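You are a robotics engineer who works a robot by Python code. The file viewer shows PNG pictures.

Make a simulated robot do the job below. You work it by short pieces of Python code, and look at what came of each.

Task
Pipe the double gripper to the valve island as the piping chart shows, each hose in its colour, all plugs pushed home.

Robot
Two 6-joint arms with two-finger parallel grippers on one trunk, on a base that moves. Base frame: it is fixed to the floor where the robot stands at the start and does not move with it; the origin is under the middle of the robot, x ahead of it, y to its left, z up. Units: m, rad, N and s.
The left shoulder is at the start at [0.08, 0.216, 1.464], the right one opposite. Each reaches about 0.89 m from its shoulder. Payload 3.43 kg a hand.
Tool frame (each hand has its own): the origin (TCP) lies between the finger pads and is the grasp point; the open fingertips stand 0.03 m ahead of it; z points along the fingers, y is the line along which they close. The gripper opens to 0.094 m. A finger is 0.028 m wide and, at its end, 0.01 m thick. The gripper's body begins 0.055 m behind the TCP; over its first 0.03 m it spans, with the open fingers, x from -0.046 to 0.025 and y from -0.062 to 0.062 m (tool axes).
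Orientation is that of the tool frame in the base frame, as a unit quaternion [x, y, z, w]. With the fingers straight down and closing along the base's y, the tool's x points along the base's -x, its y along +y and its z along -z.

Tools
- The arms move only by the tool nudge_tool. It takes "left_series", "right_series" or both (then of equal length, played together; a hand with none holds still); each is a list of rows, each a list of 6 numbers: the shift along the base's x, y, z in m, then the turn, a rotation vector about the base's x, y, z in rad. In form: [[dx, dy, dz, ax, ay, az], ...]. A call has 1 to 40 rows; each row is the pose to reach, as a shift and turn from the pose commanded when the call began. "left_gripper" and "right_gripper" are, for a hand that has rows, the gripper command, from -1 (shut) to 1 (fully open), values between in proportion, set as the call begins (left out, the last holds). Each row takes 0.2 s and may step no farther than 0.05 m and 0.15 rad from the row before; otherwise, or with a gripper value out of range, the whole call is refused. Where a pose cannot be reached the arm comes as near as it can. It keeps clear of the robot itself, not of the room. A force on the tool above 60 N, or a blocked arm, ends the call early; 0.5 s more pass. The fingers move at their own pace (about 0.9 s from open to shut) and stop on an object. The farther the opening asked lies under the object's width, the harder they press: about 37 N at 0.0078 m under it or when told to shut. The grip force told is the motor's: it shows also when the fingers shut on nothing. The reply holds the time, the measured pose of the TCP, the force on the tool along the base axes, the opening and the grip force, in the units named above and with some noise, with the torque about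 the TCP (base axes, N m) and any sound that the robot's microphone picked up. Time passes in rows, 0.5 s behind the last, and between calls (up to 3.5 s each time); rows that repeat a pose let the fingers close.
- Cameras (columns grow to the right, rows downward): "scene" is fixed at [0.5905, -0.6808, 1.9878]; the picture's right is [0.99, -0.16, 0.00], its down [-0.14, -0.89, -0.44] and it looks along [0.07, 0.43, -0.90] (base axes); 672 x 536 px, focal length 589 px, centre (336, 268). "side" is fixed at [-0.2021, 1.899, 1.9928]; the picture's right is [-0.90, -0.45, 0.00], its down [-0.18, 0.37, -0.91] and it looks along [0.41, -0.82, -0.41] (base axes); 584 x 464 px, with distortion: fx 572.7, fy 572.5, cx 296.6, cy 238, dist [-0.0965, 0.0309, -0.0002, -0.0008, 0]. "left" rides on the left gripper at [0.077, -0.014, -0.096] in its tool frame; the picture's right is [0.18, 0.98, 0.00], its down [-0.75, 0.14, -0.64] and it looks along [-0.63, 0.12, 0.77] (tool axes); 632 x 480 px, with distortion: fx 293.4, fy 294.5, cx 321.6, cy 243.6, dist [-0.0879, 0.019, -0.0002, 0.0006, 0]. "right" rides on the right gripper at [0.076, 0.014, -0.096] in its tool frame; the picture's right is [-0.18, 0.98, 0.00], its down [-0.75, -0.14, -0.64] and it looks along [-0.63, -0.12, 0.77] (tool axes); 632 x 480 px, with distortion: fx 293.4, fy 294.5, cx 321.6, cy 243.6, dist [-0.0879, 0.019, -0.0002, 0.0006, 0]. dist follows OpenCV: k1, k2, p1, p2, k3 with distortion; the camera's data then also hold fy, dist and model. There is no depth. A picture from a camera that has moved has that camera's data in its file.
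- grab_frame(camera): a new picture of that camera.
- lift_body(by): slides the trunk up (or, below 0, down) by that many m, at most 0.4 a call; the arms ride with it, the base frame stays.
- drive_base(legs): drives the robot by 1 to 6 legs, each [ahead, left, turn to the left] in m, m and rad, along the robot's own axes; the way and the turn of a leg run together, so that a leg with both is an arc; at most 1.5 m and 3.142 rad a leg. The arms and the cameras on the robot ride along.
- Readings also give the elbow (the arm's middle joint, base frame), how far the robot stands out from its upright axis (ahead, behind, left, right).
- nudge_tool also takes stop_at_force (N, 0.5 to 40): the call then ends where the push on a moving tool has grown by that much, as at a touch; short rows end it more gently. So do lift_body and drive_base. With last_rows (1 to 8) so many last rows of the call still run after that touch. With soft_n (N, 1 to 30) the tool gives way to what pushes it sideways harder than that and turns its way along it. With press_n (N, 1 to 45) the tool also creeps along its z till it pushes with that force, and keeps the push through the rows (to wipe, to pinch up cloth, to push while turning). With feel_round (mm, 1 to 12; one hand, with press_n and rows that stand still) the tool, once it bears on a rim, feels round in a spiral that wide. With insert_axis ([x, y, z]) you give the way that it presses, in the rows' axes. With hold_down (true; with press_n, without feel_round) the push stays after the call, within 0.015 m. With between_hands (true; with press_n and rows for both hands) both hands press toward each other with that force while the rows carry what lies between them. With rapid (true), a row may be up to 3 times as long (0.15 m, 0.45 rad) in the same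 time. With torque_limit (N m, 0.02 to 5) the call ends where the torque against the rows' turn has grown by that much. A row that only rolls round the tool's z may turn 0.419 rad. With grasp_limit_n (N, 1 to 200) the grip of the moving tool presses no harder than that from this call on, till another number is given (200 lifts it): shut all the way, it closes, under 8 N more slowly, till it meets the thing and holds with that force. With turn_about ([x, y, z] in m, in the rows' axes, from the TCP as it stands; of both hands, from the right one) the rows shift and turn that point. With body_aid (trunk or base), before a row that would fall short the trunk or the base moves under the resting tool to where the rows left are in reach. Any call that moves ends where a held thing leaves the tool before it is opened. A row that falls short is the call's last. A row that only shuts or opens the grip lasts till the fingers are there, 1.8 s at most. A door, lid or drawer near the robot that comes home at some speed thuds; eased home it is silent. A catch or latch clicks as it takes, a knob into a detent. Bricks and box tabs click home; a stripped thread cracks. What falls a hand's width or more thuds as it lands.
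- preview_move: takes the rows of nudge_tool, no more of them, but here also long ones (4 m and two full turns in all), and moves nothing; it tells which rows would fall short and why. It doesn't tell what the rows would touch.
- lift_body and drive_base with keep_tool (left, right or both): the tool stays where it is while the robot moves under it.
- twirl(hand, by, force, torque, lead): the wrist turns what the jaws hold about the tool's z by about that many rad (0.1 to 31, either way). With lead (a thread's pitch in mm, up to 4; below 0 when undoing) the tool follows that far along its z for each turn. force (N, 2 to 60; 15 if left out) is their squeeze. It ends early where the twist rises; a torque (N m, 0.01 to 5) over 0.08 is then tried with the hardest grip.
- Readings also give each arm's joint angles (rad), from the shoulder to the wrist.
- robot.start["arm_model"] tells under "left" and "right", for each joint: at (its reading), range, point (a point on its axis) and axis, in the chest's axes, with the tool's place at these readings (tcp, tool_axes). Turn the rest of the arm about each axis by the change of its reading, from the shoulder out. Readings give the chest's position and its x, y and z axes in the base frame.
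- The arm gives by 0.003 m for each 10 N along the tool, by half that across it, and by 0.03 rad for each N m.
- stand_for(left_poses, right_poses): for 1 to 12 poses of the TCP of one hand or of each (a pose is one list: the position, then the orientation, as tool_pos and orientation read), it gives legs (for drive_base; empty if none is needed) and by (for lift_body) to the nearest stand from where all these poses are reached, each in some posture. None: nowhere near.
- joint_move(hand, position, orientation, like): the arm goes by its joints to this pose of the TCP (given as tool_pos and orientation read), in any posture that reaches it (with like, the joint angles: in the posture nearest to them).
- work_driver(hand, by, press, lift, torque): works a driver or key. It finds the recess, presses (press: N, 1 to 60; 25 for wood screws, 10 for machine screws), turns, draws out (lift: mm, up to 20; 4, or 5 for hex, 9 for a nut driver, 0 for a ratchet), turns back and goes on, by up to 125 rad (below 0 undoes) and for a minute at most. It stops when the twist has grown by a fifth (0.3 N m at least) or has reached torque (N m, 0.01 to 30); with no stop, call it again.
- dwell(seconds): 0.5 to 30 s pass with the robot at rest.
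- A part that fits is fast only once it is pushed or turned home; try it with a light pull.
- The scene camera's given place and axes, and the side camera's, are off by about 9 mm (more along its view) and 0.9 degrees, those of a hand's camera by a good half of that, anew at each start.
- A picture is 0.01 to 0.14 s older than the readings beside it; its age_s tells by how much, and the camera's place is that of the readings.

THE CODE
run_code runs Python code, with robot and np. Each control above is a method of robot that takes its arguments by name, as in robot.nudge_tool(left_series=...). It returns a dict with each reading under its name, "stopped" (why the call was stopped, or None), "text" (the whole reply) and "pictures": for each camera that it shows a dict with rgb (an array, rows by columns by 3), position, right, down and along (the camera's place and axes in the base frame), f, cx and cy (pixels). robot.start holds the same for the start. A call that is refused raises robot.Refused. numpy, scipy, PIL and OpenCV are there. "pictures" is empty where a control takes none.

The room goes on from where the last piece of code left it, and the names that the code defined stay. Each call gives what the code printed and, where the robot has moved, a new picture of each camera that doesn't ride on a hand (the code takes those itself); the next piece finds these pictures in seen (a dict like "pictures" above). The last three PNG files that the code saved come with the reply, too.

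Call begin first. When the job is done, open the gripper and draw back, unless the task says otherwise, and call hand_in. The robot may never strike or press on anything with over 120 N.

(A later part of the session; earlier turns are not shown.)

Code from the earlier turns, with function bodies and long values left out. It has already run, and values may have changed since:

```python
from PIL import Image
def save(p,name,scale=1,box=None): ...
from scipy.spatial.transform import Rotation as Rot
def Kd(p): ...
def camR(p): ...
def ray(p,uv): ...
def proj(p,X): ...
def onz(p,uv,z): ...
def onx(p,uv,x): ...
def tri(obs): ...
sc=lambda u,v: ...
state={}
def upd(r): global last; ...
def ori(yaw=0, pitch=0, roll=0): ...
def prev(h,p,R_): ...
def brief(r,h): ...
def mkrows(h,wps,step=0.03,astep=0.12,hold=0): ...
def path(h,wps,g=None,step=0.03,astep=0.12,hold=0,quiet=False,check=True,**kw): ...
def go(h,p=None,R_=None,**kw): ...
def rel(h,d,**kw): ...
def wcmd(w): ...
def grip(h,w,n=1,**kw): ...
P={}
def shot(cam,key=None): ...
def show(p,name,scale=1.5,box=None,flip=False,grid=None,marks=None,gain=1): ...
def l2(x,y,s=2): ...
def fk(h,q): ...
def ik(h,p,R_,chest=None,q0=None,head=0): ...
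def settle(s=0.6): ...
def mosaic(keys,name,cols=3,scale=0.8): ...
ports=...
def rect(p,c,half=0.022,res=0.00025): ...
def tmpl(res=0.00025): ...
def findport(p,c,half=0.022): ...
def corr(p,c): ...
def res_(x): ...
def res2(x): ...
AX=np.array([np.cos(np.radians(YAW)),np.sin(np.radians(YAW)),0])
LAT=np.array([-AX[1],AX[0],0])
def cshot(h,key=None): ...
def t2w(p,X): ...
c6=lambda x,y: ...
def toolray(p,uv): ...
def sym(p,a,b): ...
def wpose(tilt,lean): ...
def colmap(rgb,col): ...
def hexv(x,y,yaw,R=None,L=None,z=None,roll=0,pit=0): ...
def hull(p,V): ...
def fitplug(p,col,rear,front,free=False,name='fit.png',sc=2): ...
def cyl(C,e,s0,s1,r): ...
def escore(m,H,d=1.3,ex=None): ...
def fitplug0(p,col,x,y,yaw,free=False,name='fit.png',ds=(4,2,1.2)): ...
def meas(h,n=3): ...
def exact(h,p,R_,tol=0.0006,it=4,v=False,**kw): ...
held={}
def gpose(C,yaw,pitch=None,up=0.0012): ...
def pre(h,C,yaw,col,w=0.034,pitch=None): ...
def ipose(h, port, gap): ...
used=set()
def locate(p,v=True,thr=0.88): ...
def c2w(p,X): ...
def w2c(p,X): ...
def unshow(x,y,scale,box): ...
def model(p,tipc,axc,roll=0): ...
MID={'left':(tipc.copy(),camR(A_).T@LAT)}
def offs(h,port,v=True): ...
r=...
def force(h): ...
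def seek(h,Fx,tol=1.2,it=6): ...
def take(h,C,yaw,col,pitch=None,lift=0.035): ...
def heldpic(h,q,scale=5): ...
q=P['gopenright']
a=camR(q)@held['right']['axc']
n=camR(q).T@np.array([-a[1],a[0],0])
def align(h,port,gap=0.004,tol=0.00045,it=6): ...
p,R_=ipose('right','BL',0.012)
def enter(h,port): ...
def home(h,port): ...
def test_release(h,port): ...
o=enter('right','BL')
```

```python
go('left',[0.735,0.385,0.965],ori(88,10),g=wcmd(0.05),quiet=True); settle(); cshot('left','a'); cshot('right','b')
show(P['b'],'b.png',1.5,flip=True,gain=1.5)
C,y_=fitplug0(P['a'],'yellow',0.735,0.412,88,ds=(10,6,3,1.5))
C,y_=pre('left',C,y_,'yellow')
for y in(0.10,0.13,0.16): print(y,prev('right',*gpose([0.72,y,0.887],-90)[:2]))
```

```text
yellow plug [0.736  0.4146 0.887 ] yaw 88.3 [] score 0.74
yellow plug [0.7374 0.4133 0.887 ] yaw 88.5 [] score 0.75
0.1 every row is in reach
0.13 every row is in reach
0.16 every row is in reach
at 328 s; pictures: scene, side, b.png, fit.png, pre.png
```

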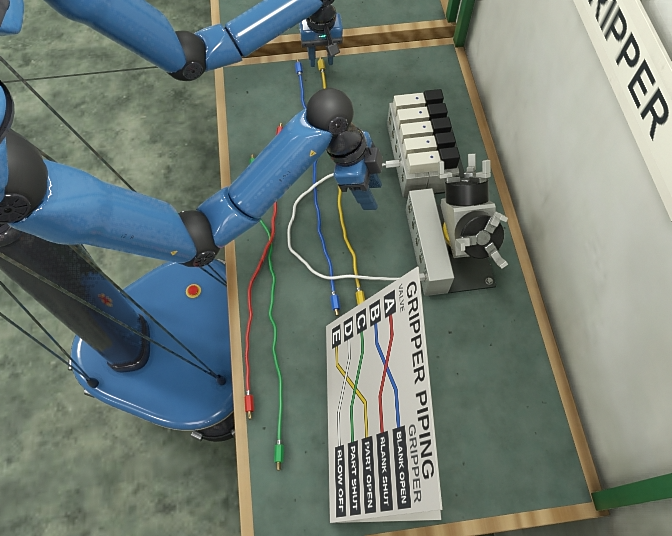

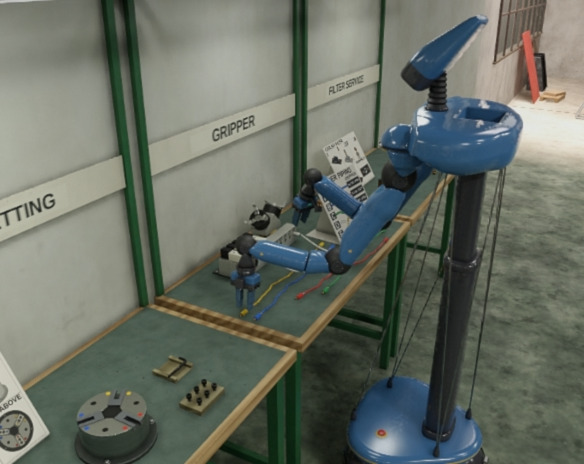

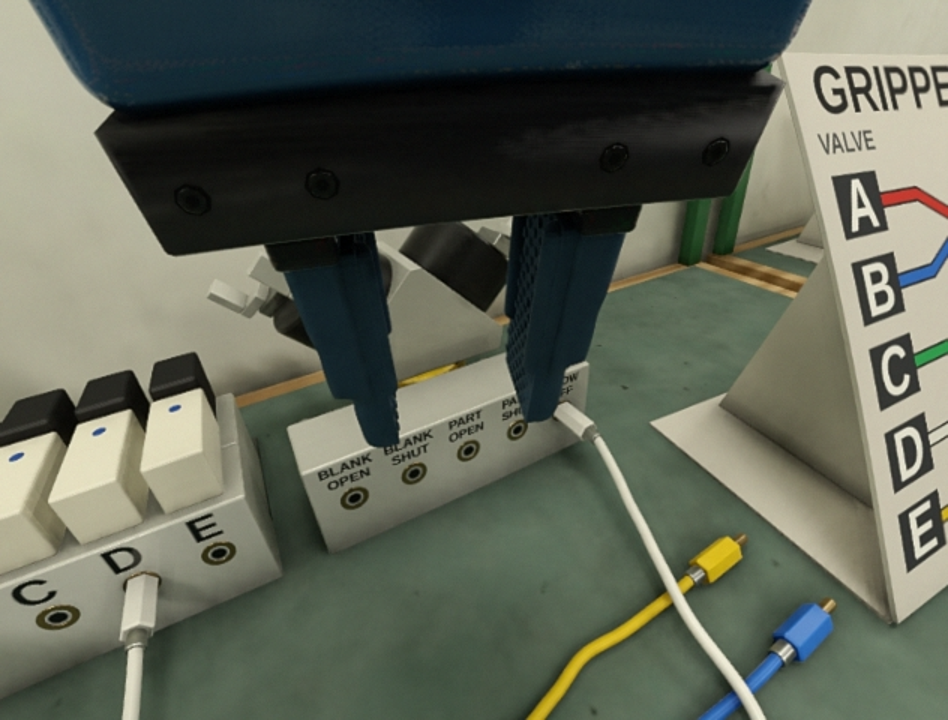

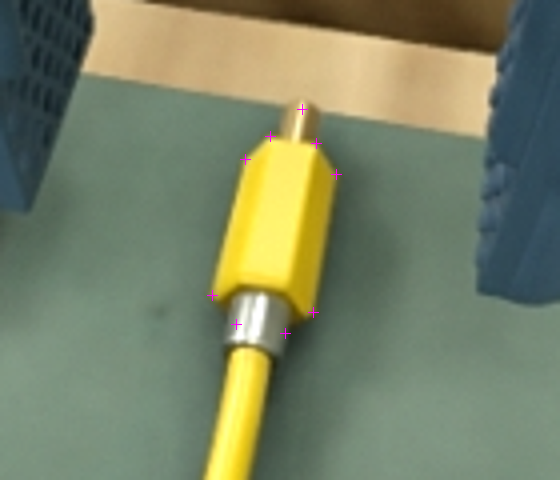

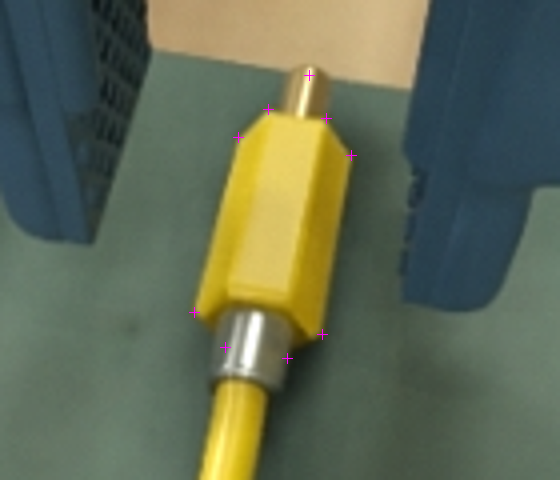

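```python
take('left',C,y_,'yellow')
path('left',[([0.735,0.50,0.975],ori(88,15)),([0.73,0.60,1.02],ori(88,30))],stop_at_force=4)
show(cshot('right'),'b.png',1.5,flip=True,gain=1.5)
```

```text
at grasp err [-1.1803  0.9813  1.5174] F [-1.1, -0.1, -0.5]
yellow plug [0.7361 0.4127 0.887 ] yaw 88.6 [] score 0.69
centring shift mm 0.6, turn deg 0.4
tip in tool [-0.0326  0.      0.0313]
left pos [0.7361 0.4049 0.9137] ypr [88.4  7.3  0.1] F [0.2, 0.0, 0.3] w 0.0146 gf 36.5 stop: None
    ["left joints allow a turn about the tool's z of: [4.189, -1.745]"]
left pos [0.736  0.4046 0.9486] ypr [88.4  7.3  0.1] F [0.6, -0.3, -0.3] w 0.0146 gf 37.2 stop: None
    ["left joints allow a turn about the tool's z of: [4.189, -1.745]"]
left pos [0.7302 0.5995 1.0205] ypr [88.4 29.7 -0.6] F [0.0, -1.1, -0.7] w 0.0146 gf 37.5 stop: None
    ["left joints allow a turn about the tool's z of: [3.84, -2.094]"]
at 345 s; pictures: scene, side, t.png, take_left.png, b.png
```

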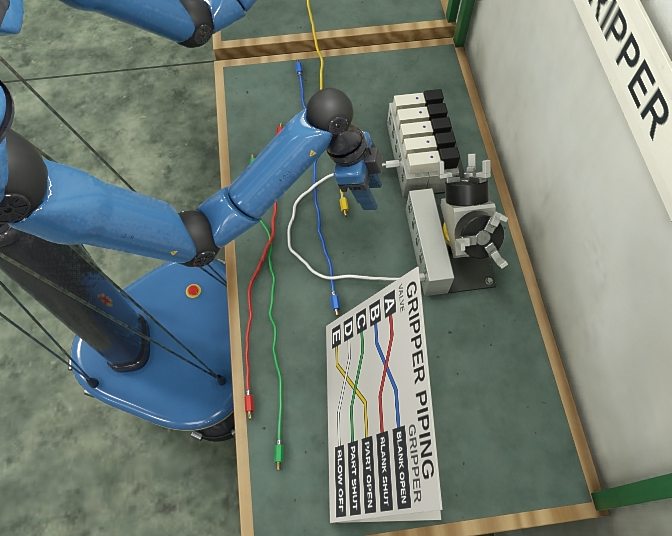

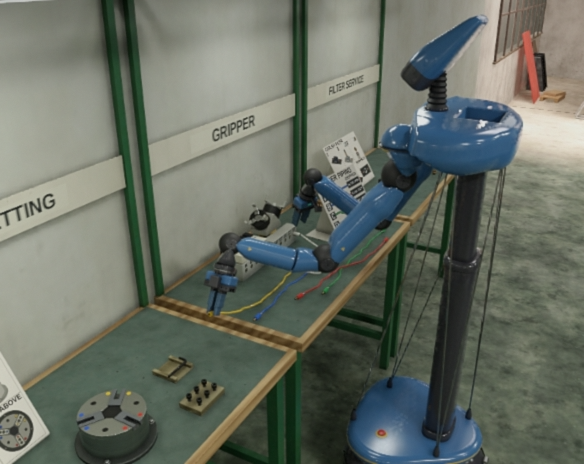

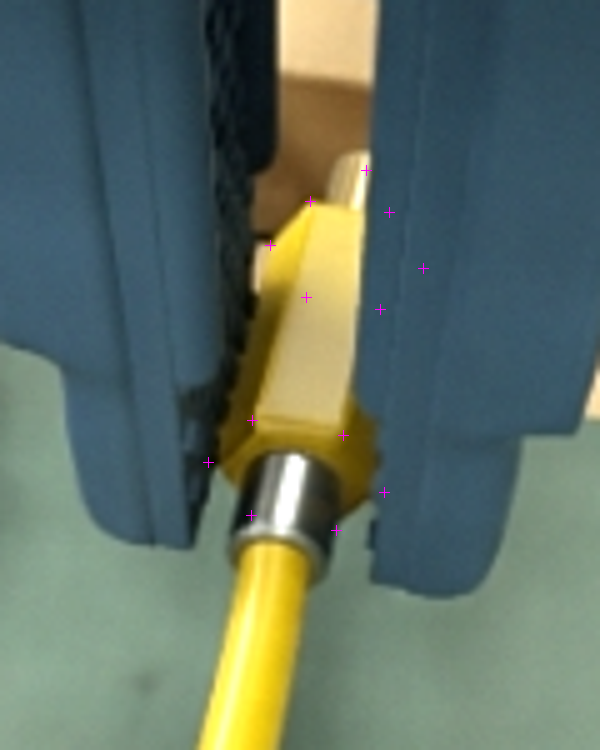

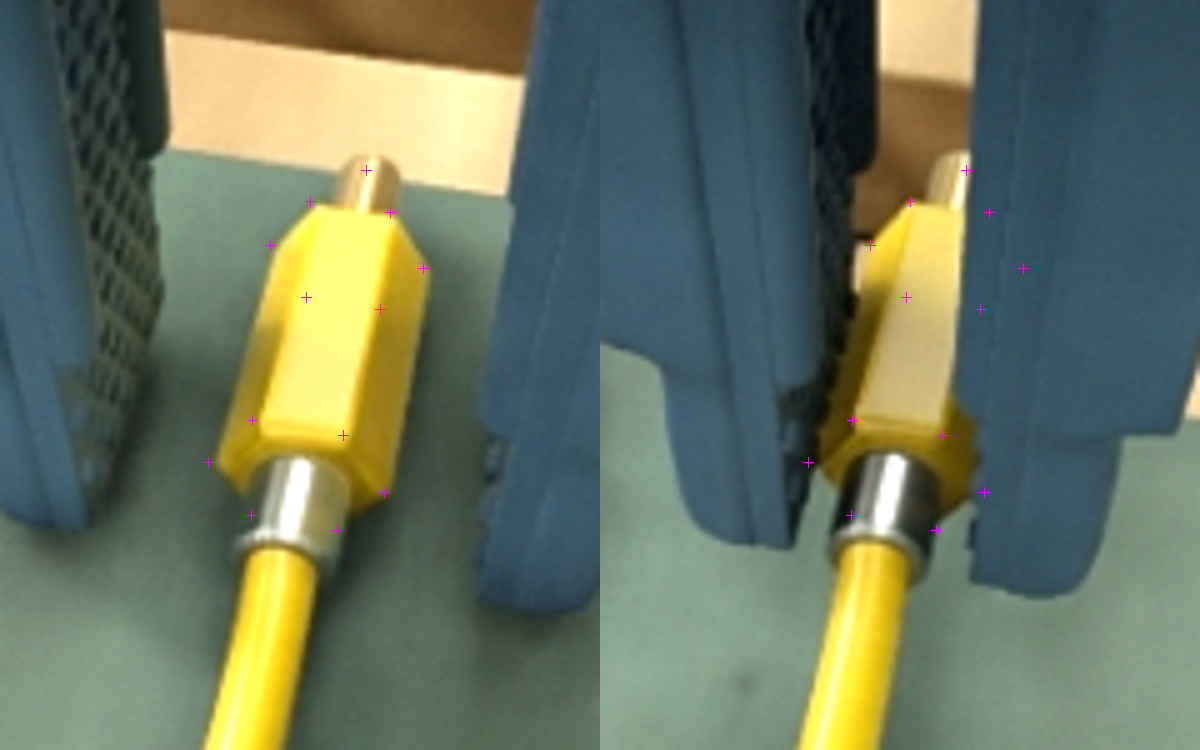

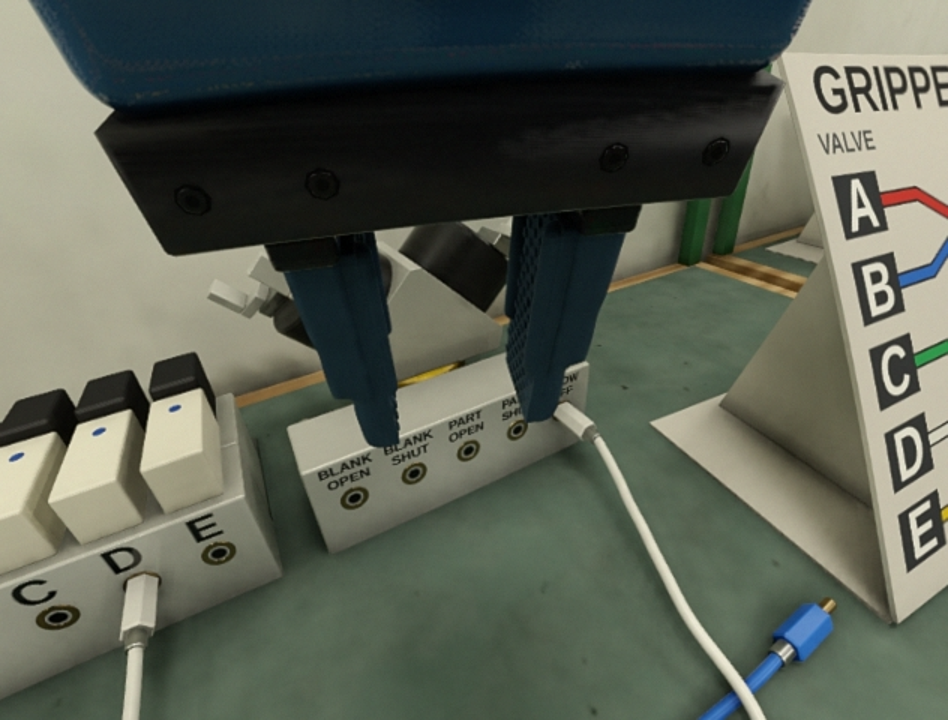

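```python
path('left',[([0.73,0.70,1.10],ori(88,45)),([0.73,0.725,1.13],ori(88,50))],stop_at_force=4)
path('right',[([0.73,0.05,1.02],ori(-55,15)),([0.725,0.15,0.975],ori(-88,10))],g=wcmd(0.05)); settle(); cshot('right','b')
show(P['b'],'b.png',2,flip=True,gain=1.5)
```

```text
left pos [0.7306 0.7243 1.1278] ypr [87.5 49.9  0.7] F [-0.7, 0.6, -0.6] w 0.0146 gf 36.8 stop: None
    ["left joints allow a turn about the tool's z of: [3.665, -2.094]"]
right pos [0.7261 0.1508 0.9758] ypr [-87.8   9.9   0.1] F [-0.6, 0.0, 0.2] w 0.0495 gf 0.1 stop: None
    ["right joints allow a turn about the tool's z of: [0.698, -5.236]"]
at 356 s; pictures: scene, side, b.png
```

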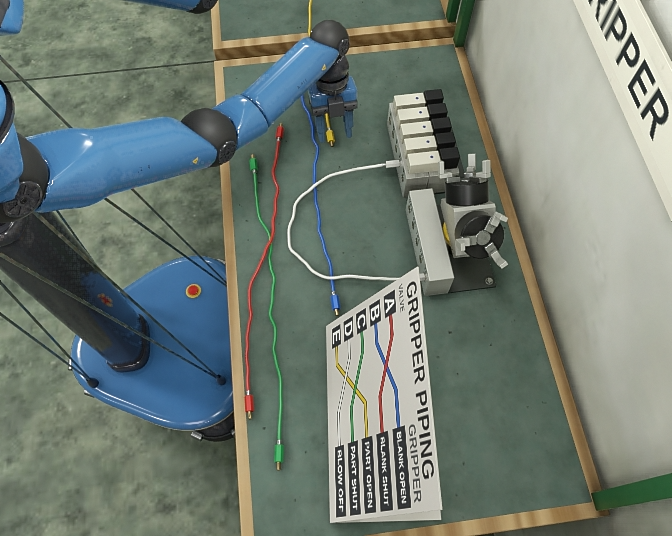

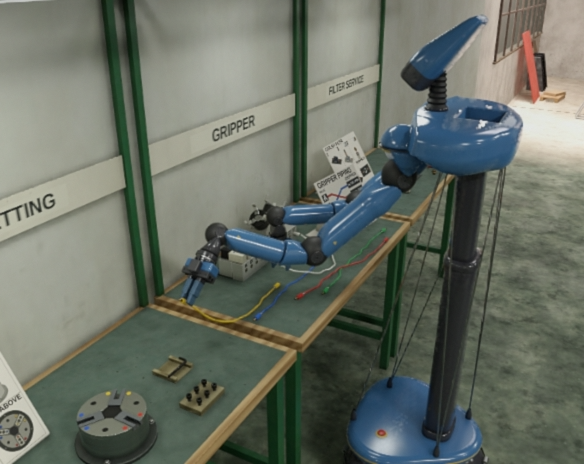

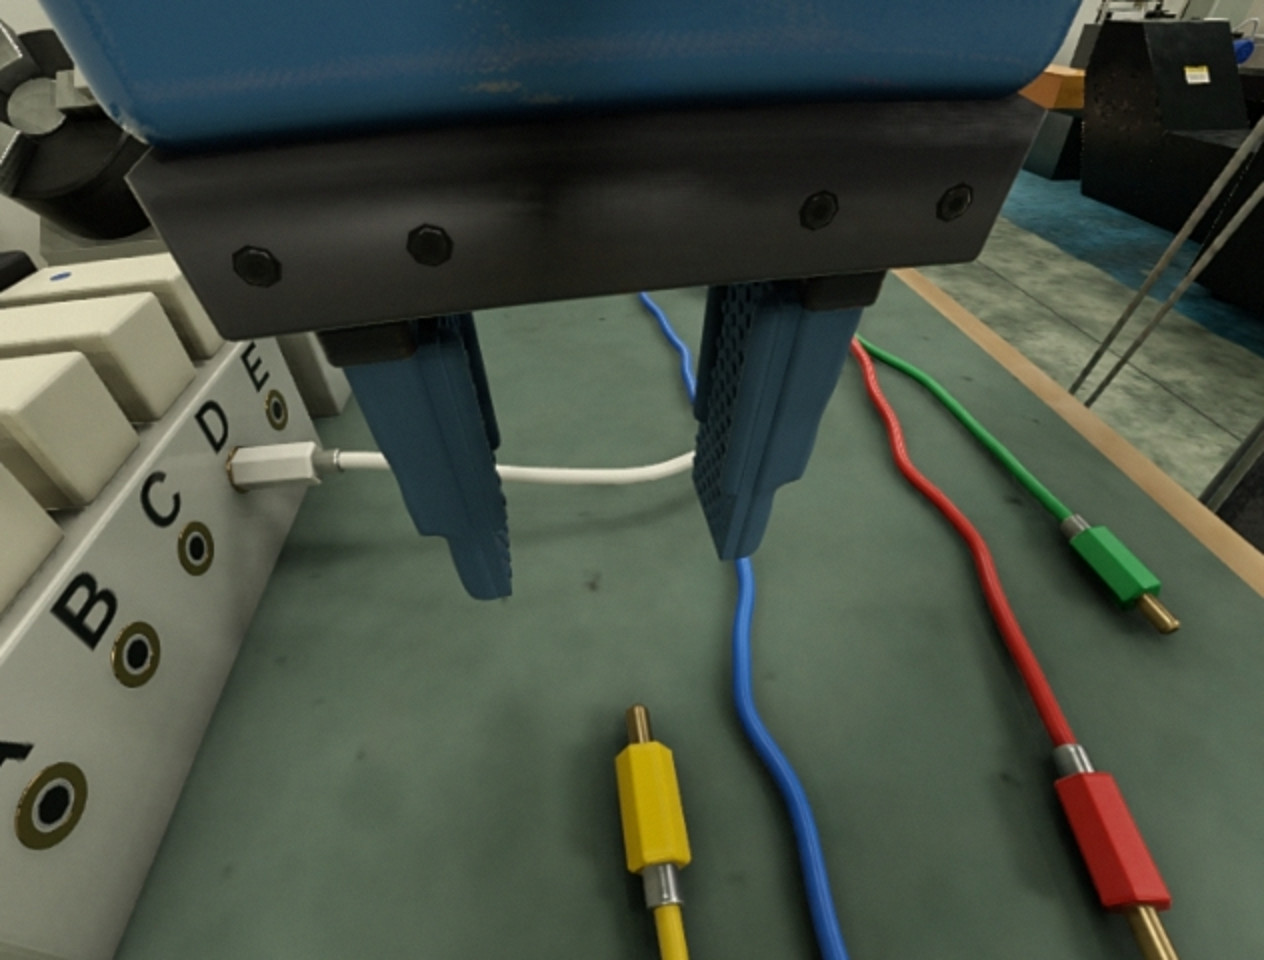

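```python
C,y_=fitplug(P['b'],'yellow',(658,855),(643,758),name=None)
t=prev('right',*gpose(C,y_)[:2]); print(t)
print(ik('right',*gpose(C,y_)[:2],q0=last['right_joint angles'])[:2])
```

```text
yellow plug [0.7232 0.1916 0.887 ] yaw -91.5 [] score 0.74
right hand would fall short: row 1 (row 1: the arm is stretched; short by 0.035 m and 0.035 rad; the last pose is in reach with the trunk moved by -0.1 m; with body_aid the robot looks for a place from which the rows are in reach)
(array([-0.762 ,  1.0256,  0.    ,  0.2176, -0.0878, -1.2798,  2.384 ]), np.float64(0.014964929860620127))
at 356 s; pictures: scene, side
```

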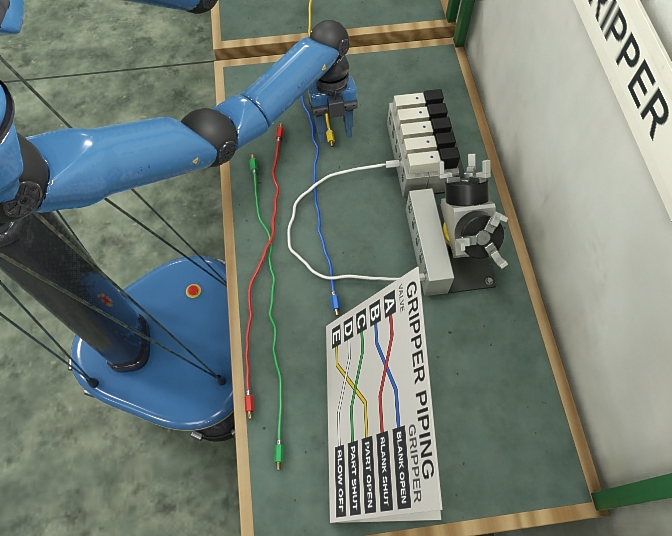

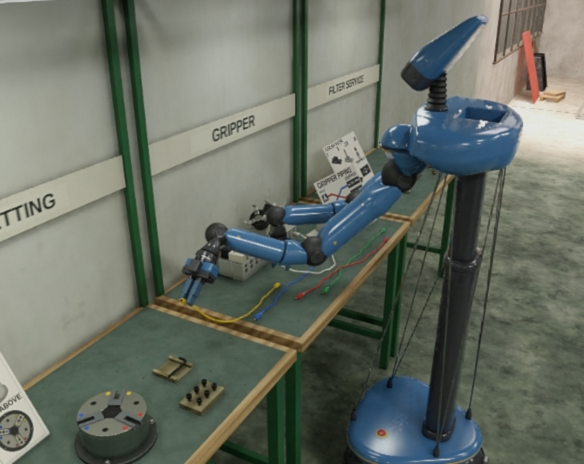

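```python
r=upd(robot.drive_base(legs=[[0,0.09,0]],keep_tool='both')); print(r['stopped'],r['robot x, y, heading'])
C,y_=pre('right',C,y_,'yellow',w=0.03)
take('right',C,y_,'yellow')
```

```text
None [0.1786, 0.0893, -0.003]
yellow plug [0.7215 0.1915 0.887 ] yaw -91.3 [] score 0.70
at grasp err [ 0.6934 -1.1202 -1.6826] F [0.6, -0.3, -0.1]
yellow plug [0.7217 0.1943 0.887 ] yaw -93.4 [] score 0.64
centring shift mm -1.9, turn deg -2.0
tip in tool [-0.0305  0.      0.028 ]
right pos [0.7227 0.1997 0.9112] ypr [-91.2   7.1   0.1] F [-0.2, -0.9, 0.6] w 0.0147 gf 37.2 stop: None
    ["right joints allow a turn about the tool's z of: [0.698, -5.236]"]
right pos [0.7216 0.2001 0.9458] ypr [-91.1   7.2  -0.2] F [0.4, -0.4, 0.4] w 0.0147 gf 37.1 stop: None
    ["right joints allow a turn about the tool's z of: [0.698, -5.236]"]
at 368 s; pictures: scene, side, pre.png, t.png, take_right.png
```

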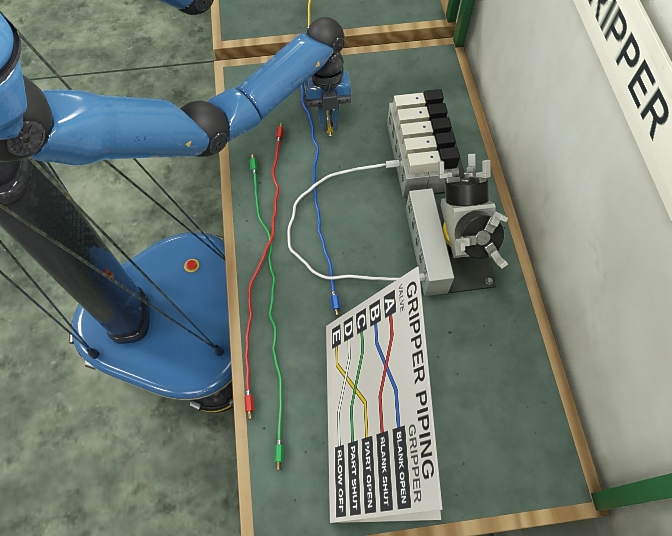

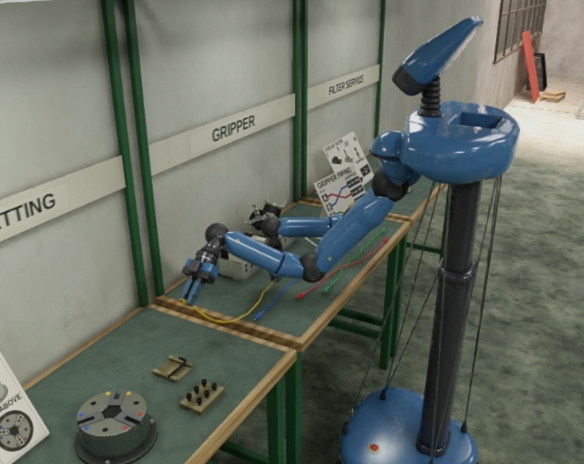

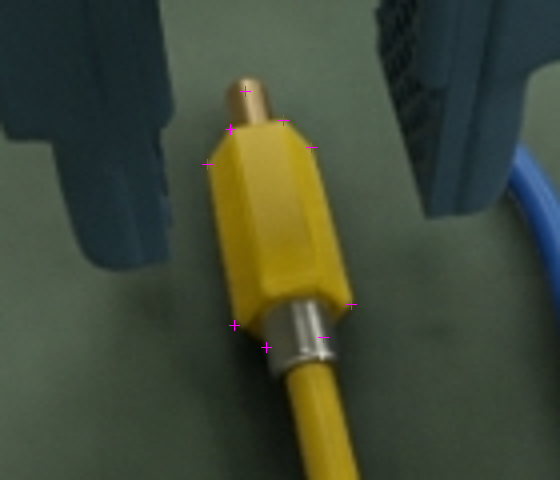

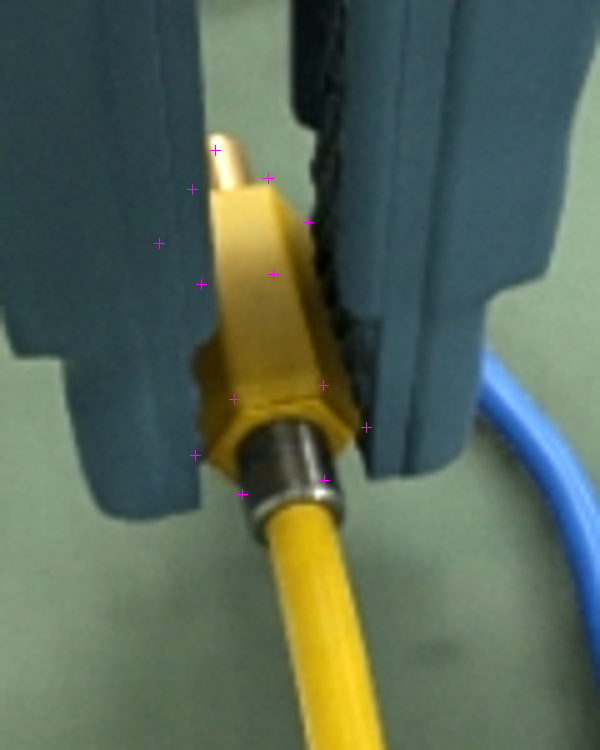

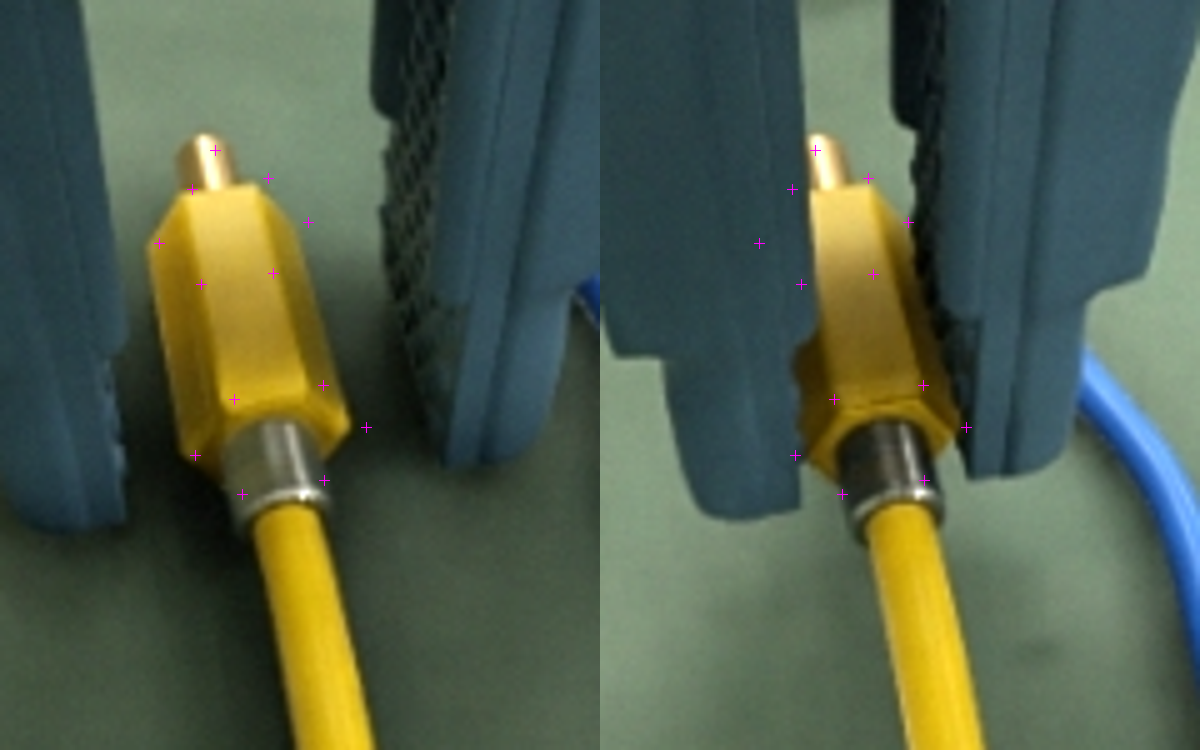

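```python
def both(wps,step=0.02,astep=0.1,dry=False,**kw):
    cur={h:state[h] for h in('left','right')}; rows={h:[] for h in cur}
    for w in wps:
        tg={h:((np.array(w[i][0],float),w[i][1]) if w[i] is not None else cur[h]) for i,h in enumerate(('left','right'))}
        rv={h:(tg[h][1]*cur[h][1].inv()).as_rotvec() for h in cur}
        n=max(1,int(np.ceil(max(max(np.linalg.norm(tg[h][0]-cur[h][0])/step,np.linalg.norm(rv[h])/astep) for h in cur))))
        for i in range(1,n+1):
            for h in cur:
                pi=cur[h][0]+(tg[h][0]-cur[h][0])*i/n; Ri=Rot.from_rotvec(rv[h]*i/n)*cur[h][1]
                rows[h].append([float(x) for x in list(pi-state[h][0])+list((Ri*state[h][1].inv()).as_rotvec())])
        cur=tg
    assert len(rows['left'])<=40,len(rows['left'])
    t=robot.preview_move(left_series=rows['left'],right_series=rows['right'])['text']
    if dry: print(t); return
    if 'every row is in reach' not in t or 'short' in t: raise RuntimeError(t)
    r=upd(robot.nudge_tool(left_series=rows['left'],right_series=rows['right'],**kw))
    for h in cur: brief(r,h)
    return r
both([(([0.73,0.66,1.16],ori(75,50)),([0.73,0.17,1.05],ori(-70,25))),(([0.75,0.52,1.23],ori(45,58)),([0.75,0.12,1.22],ori(-35,55)))])
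r=upd(robot.drive_base(legs=[[0,-0.09,0]])); print(r['stopped'],r['robot x, y, heading'])
both([(([0.75,0.07,1.24],ori(8,62)),([0.75,-0.135,1.24],ori(-8,62)))],dry=True)
```

```text
Traceback (most recent call last):
  File "code58", line 20, in <module>
    both([(([0.73,0.66,1.16],ori(75,50)),([0.73,0.17,1.05],ori(-70,25))),(([0.75,0.52,1.23],ori(45,58)),([0.75,0.12,1.22],ori(-35,55)))])
    ~~~~^^^^^^^^^^^^^^^^^^^^^^^^^^^^^^^^^^^^^^^^^^^^^^^^^^^^^^^^^^^^^^^^^^^^^^^^^^^^^^^^^^^^^^^^^^^^^^^^^^^^^^^^^^^^^^^^^^^^^^^^^^^^^^^^^
  File "code58", line 16, in both
    if 'every row is in reach' not in t or 'short' in t: raise RuntimeError(t)
                                                         ^^^^^^^^^^^^^^^^^^^^^
RuntimeError: right hand would fall short: row 6, 7, 8, 9, 10, 11, 12, 13 (row 6: joint 5 at its end (1 is at the shoulder); short by 0.006 m and 0.017 rad; another posture of the arm reaches the last pose; with body_aid the robot looks for a place from which the rows are in reach)
at 368 s; pictures: scene, side
```

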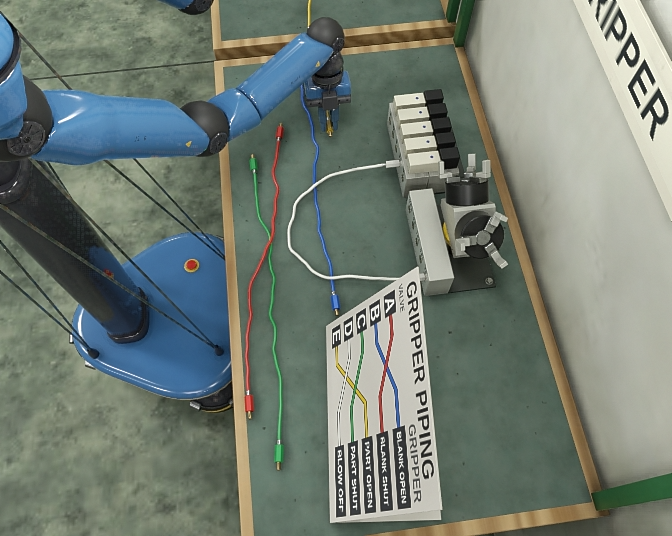

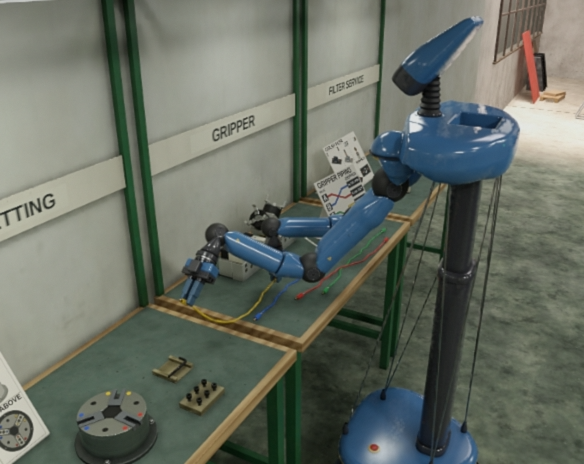

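```python
both([(([0.73,0.68,1.15],ori(75,50)),([0.74,0.19,0.99],ori(-20,15))),(([0.75,0.52,1.23],ori(45,58)),([0.76,0.14,1.22],ori(0,58)))])
r=upd(robot.drive_base(legs=[[0,-0.09,0]])); print(r['stopped'],r['robot x, y, heading'])
both([(([0.75,0.07,1.24],ori(0,62)),([0.75,-0.135,1.24],ori(0,62)))],dry=True)
```

```text
left pos [0.7519 0.5191 1.2326] ypr [45.5 58.1 -0.5] F [-0.6, 0.0, -0.3] w 0.0146 gf 37.4 stop: None
    ["left joints allow a turn about the tool's z of: [3.142, -2.618]", "right joints allow a turn about the tool's z of: [2.618, -3.316]"]
right pos [0.7603 0.1381 1.2223] ypr [-0.2 57.7 -0.2] F [0.0, -0.3, -0.1] w 0.0147 gf 37.2 stop: None
    ["left joints allow a turn about the tool's z of: [3.142, -2.618]", "right joints allow a turn about the tool's z of: [2.618, -3.316]"]
None [0.1808, -0.0002, -0.006]
every row is in reach
at 375 s; pictures: scene, side
```

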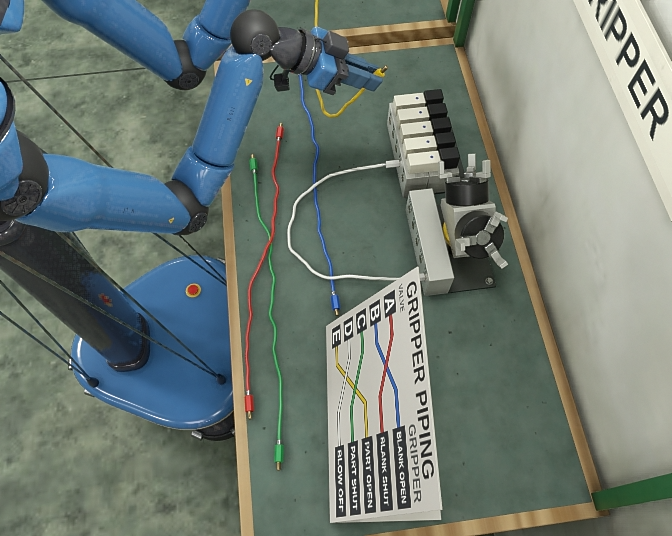

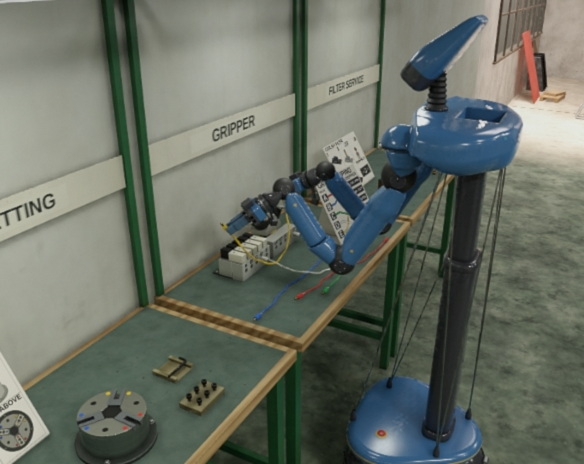

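```python
both([(([0.74,0.09,1.24],ori(0,62)),([0.74,-0.135,1.24],ori(0,62)))])
both([(([0.70,0.08,1.15],ori(0,45)),([0.69,-0.135,1.15],ori(0,45))),(([0.73,0.06,1.06],ori(0,25)),([0.72,-0.135,1.06],ori(0,25)))],step=0.012)
```

```text
left pos [0.739  0.0934 1.2423] ypr [ 0.7 61.7 -0.6] F [0.4, -0.7, 0.0] w 0.0146 gf 36.8 stop: None
    ["left joints allow a turn about the tool's z of: [3.142, -2.793]", "right joints allow a turn about the tool's z of: [2.793, -2.967]"]
right pos [ 0.7407 -0.1355  1.2405] ypr [ 0.9 61.7 -0.8] F [0.3, -0.4, -0.1] w 0.0146 gf 36.8 stop: None
    ["left joints allow a turn about the tool's z of: [3.142, -2.793]", "right joints allow a turn about the tool's z of: [2.793, -2.967]"]
left pos [0.7324 0.0596 1.0571] ypr [-0.6 25.3  0. ] F [0.5, -0.8, -0.6] w 0.0146 gf 36.8 stop: None
    ["left joints allow a turn about the tool's z of: [3.316, -2.618]", "right joints allow a turn about the tool's z of: [2.793, -3.142]"]
right pos [ 0.7198 -0.1347  1.0595] ypr [ 0.  25.5  0. ] F [0.0, 0.3, 0.0] w 0.0146 gf 37.2 stop: None
    ["left joints allow a turn about the tool's z of: [3.316, -2.618]", "right joints allow a turn about the tool's z of: [2.793, -3.142]"]
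at 385 s; pictures: scene, side
```

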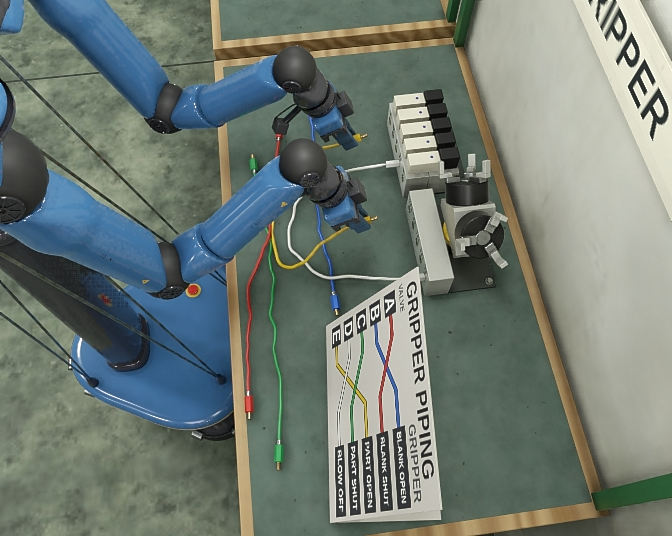

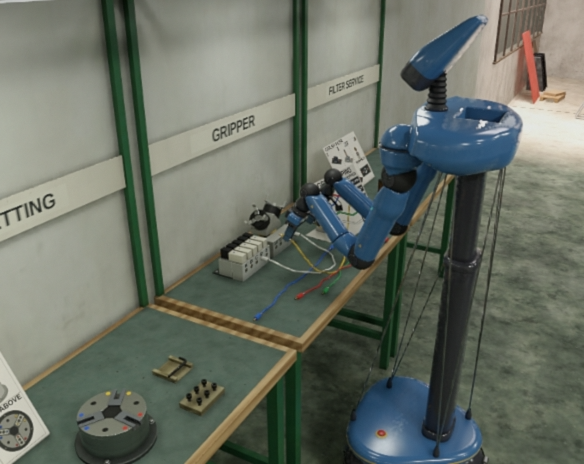

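```python
def bias(h,d):
    t=held[h]['tipc']; t=t-d*t/np.linalg.norm(t); m0,n=MID[h]; held[h]['tipc']=t+n*((m0-t)@n)
bias('right',0.0015)
def home(h,port):
    snap=False; F=np.array(last[h+'_wrist_force'])
    for i in range(8):
        side=(F@LAT)*LAT*0.0003+np.array([0,0,(F[2]+0.25*(F@AX))*0.0002])
        r=rel(h,AX*0.003+np.clip(side,-0.0008,0.0008),step=0.001,stop_at_force=10,quiet=True); snap|='snap' in r['text']
        if 'heard' in r['text']: print('  ',[l for l in r['text'].split('\n') if 'heard' in l])
        o=offs(h,port,False); F=np.array(last[h+'_wrist_force']); snap|='snap' in last['text']
        if snap and (-F@AX>9): break
        if np.linalg.norm(F)>20: break
    print('snap',snap); return snap
pl,Rl=ipose('left','E',0.014); pr,Rr=ipose('right','PO',0.03)
both([((pl+[-0.015,0,0.03],Rl),(pr+[-0.01,0,0.03],Rr)),((pl,Rl),(pr,Rr))],step=0.01)
o=offs('left','E'); show(P['loc'],'a.png',2,flip=True,gain=1.2,marks=proj(P['loc'],[ports['E']]))
o=enter('left','E')
```

```text
left pos [0.8047 0.027  0.9476] ypr [-1.7  6.9  0.2] F [0.5, -0.6, -1.0] w 0.0146 gf 36.8 stop: None
    ["left joints allow a turn about the tool's z of: [3.316, -2.618]", "right joints allow a turn about the tool's z of: [2.793, -3.142]"]
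right pos [ 0.7858 -0.13    0.9451] ypr [-2.2  6.9 -0.1] F [0.2, 0.0, -1.0] w 0.0146 gf 37.2 stop: None
    ["left joints allow a turn about the tool's z of: [3.316, -2.618]", "right joints allow a turn about the tool's z of: [2.793, -3.142]"]
located by ['A', 'B', 'C', 'BO', 'BS', 'PO'] shift mm [ 1.1422  0.1138 -0.184 ] rot [-0.0007  0.0009  0.    ] res px 0.09888356595229197
  tip: along -11.5 lat -1.6 z 0.6 mm axis yaw 0.2 pitch -0.1 F [-0.5, 1.1, -0.6]
located by ['A', 'B', 'C', 'BO', 'BS', 'PO'] shift mm [ 1.147   0.0962 -0.1912] rot [-0.0007  0.0009 -0.    ] res px 0.11222120239136757
  tip: along -11.4 lat -1.6 z 0.6 mm axis yaw 0.2 pitch -0.1 F [-0.1, -0.1, 0.4]
  tip: along -4.0 lat -0.4 z 0.2 mm axis yaw 0.2 pitch -0.1 F [0.2, 0.1, 0.0]
  tip: along 3.3 lat 0.1 z 0.4 mm axis yaw 0.2 pitch -0.4 F [-2.5, -0.6, -1.4]
at 394 s; pictures: scene, side, a.png
```

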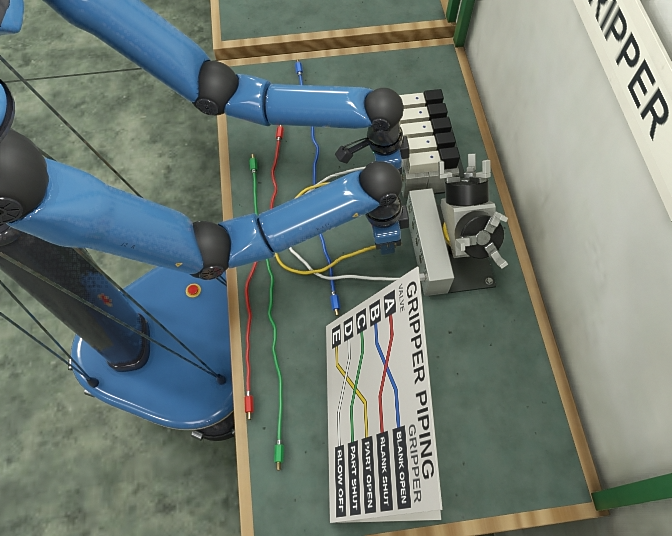

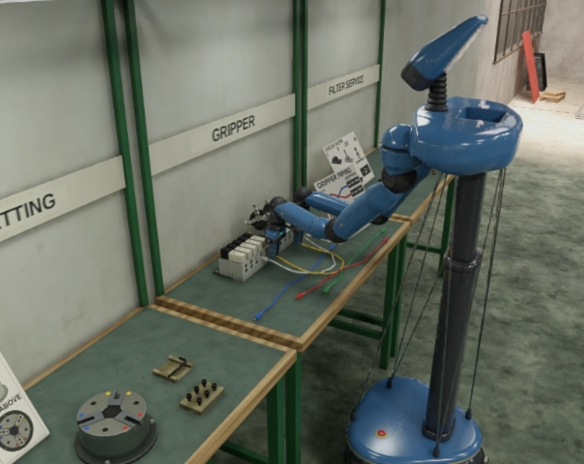

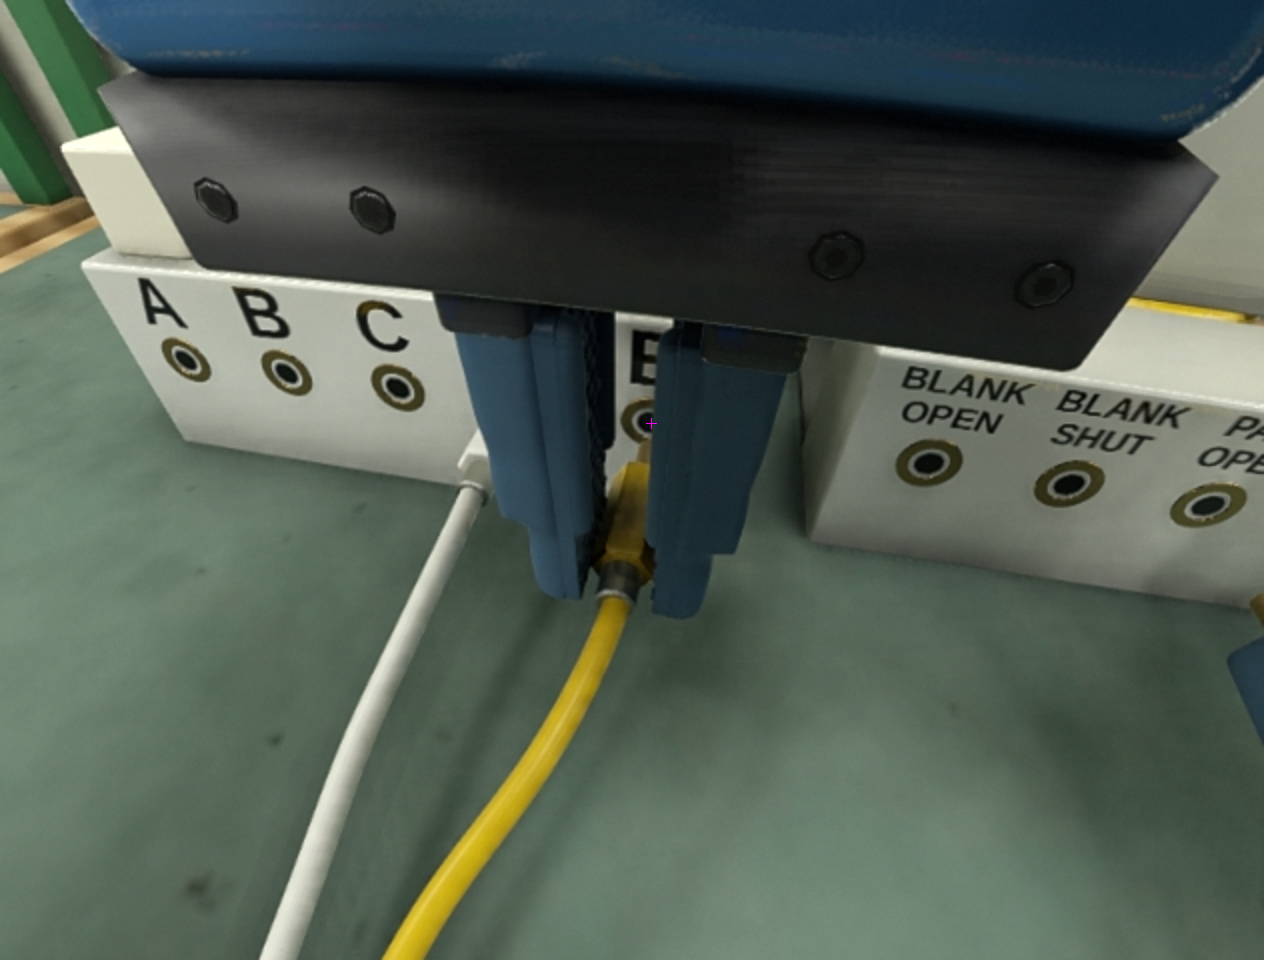

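```python
if home('left','E') and test_release('left','E'):
    path('left',[([0.80,0.05,1.0],ori(0,10)),([0.74,0.28,1.0],ori(45,12))],quiet=True)
    o=offs('right','PO'); show(P['loc'],'a.png',1.5,flip=True,gain=1.6,marks=proj(P['loc'],[ports['PO']]))
    o=enter('right','PO')
```

```text
tip: along 6.8 lat 0.2 z 0.4 mm axis yaw 0.2 pitch -0.1 F [-2.4, -0.8, 2.8]
  tip: along 7.6 lat 0.1 z 0.4 mm axis yaw 0.3 pitch -0.4 F [-4.6, 0.9, 0.5]
  tip: along 9.2 lat 0.2 z 0.4 mm axis yaw 0.2 pitch -0.7 F [-11.0, 0.2, 1.4]
  tip: along 12.1 lat 0.2 z 0.4 mm axis yaw 0.2 pitch -0.5 F [-8.9, 0.8, 1.7]
   ['heard: snap']
  tip: along 13.6 lat 0.2 z 0.3 mm axis yaw 0.2 pitch -0.8 F [-14.6, 0.4, 4.0]
snap True
  F [ 2.6 -0.6  2.3]
  tip: along 13.6 lat 0.2 z 0.4 mm axis yaw 0.2 pitch 0.3 F [2.7, 0.1, 2.2]
  F [1.7 0.  0.8]
left pos [0.8316 0.0275 0.9467] ypr [-1.7  6.9  0.1] F [0.0, -0.3, 0.4] w 0.0217 gf 0.0 stop: None
    ["left joints allow a turn about the tool's z of: [3.316, -2.618]"]
located by ['BO', 'BS'] shift mm [-0.2204 -0.0828 -0.2686] rot [ 0.0004 -0.0001  0.0002] res px 0.015298595217757338
  tip: along -32.6 lat 0.6 z 0.6 mm axis yaw -0.3 pitch -0.3 F [0.4, 0.0, -0.5]
located by ['BO', 'BS'] shift mm [-0.2481 -0.1306 -0.2317] rot [ 0.0004 -0.0001  0.0002] res px 0.014289003278065593
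  tip: along -32.7 lat 0.6 z 0.6 mm axis yaw -0.3 pitch -0.3 F [-0.1, 0.2, 0.5]
  tip: along -3.6 lat -0.3 z 0.3 mm axis yaw -0.4 pitch -0.3 F [0.1, 0.8, 0.1]
right pos [ 0.8173 -0.1314  0.9462] ypr [-2.2  6.7 -0.2] F [-2.3, 0.7, 0.5] w 0.0146 gf 37.1 stop: stopped in row 8 (right hand): the force on the tool changed by as much as was asked; the commanded pose now lies on the row's line, as far along as the tool got
    ["right joints allow a turn about the tool's z of: [2.793, -3.142]", "stopped in row 8 (right hand): the force on the tool changed by as much as was asked; the commanded pose now lies on the row's line, as far along as the tool got"]
  tip: along -0.3 lat 0.4 z 0.4 mm axis yaw -0.4 pitch -0.5 F [-3.4, 1.2, 1.1]
at 430 s; pictures: scene, side, t.png, home_left.png, a.png
```

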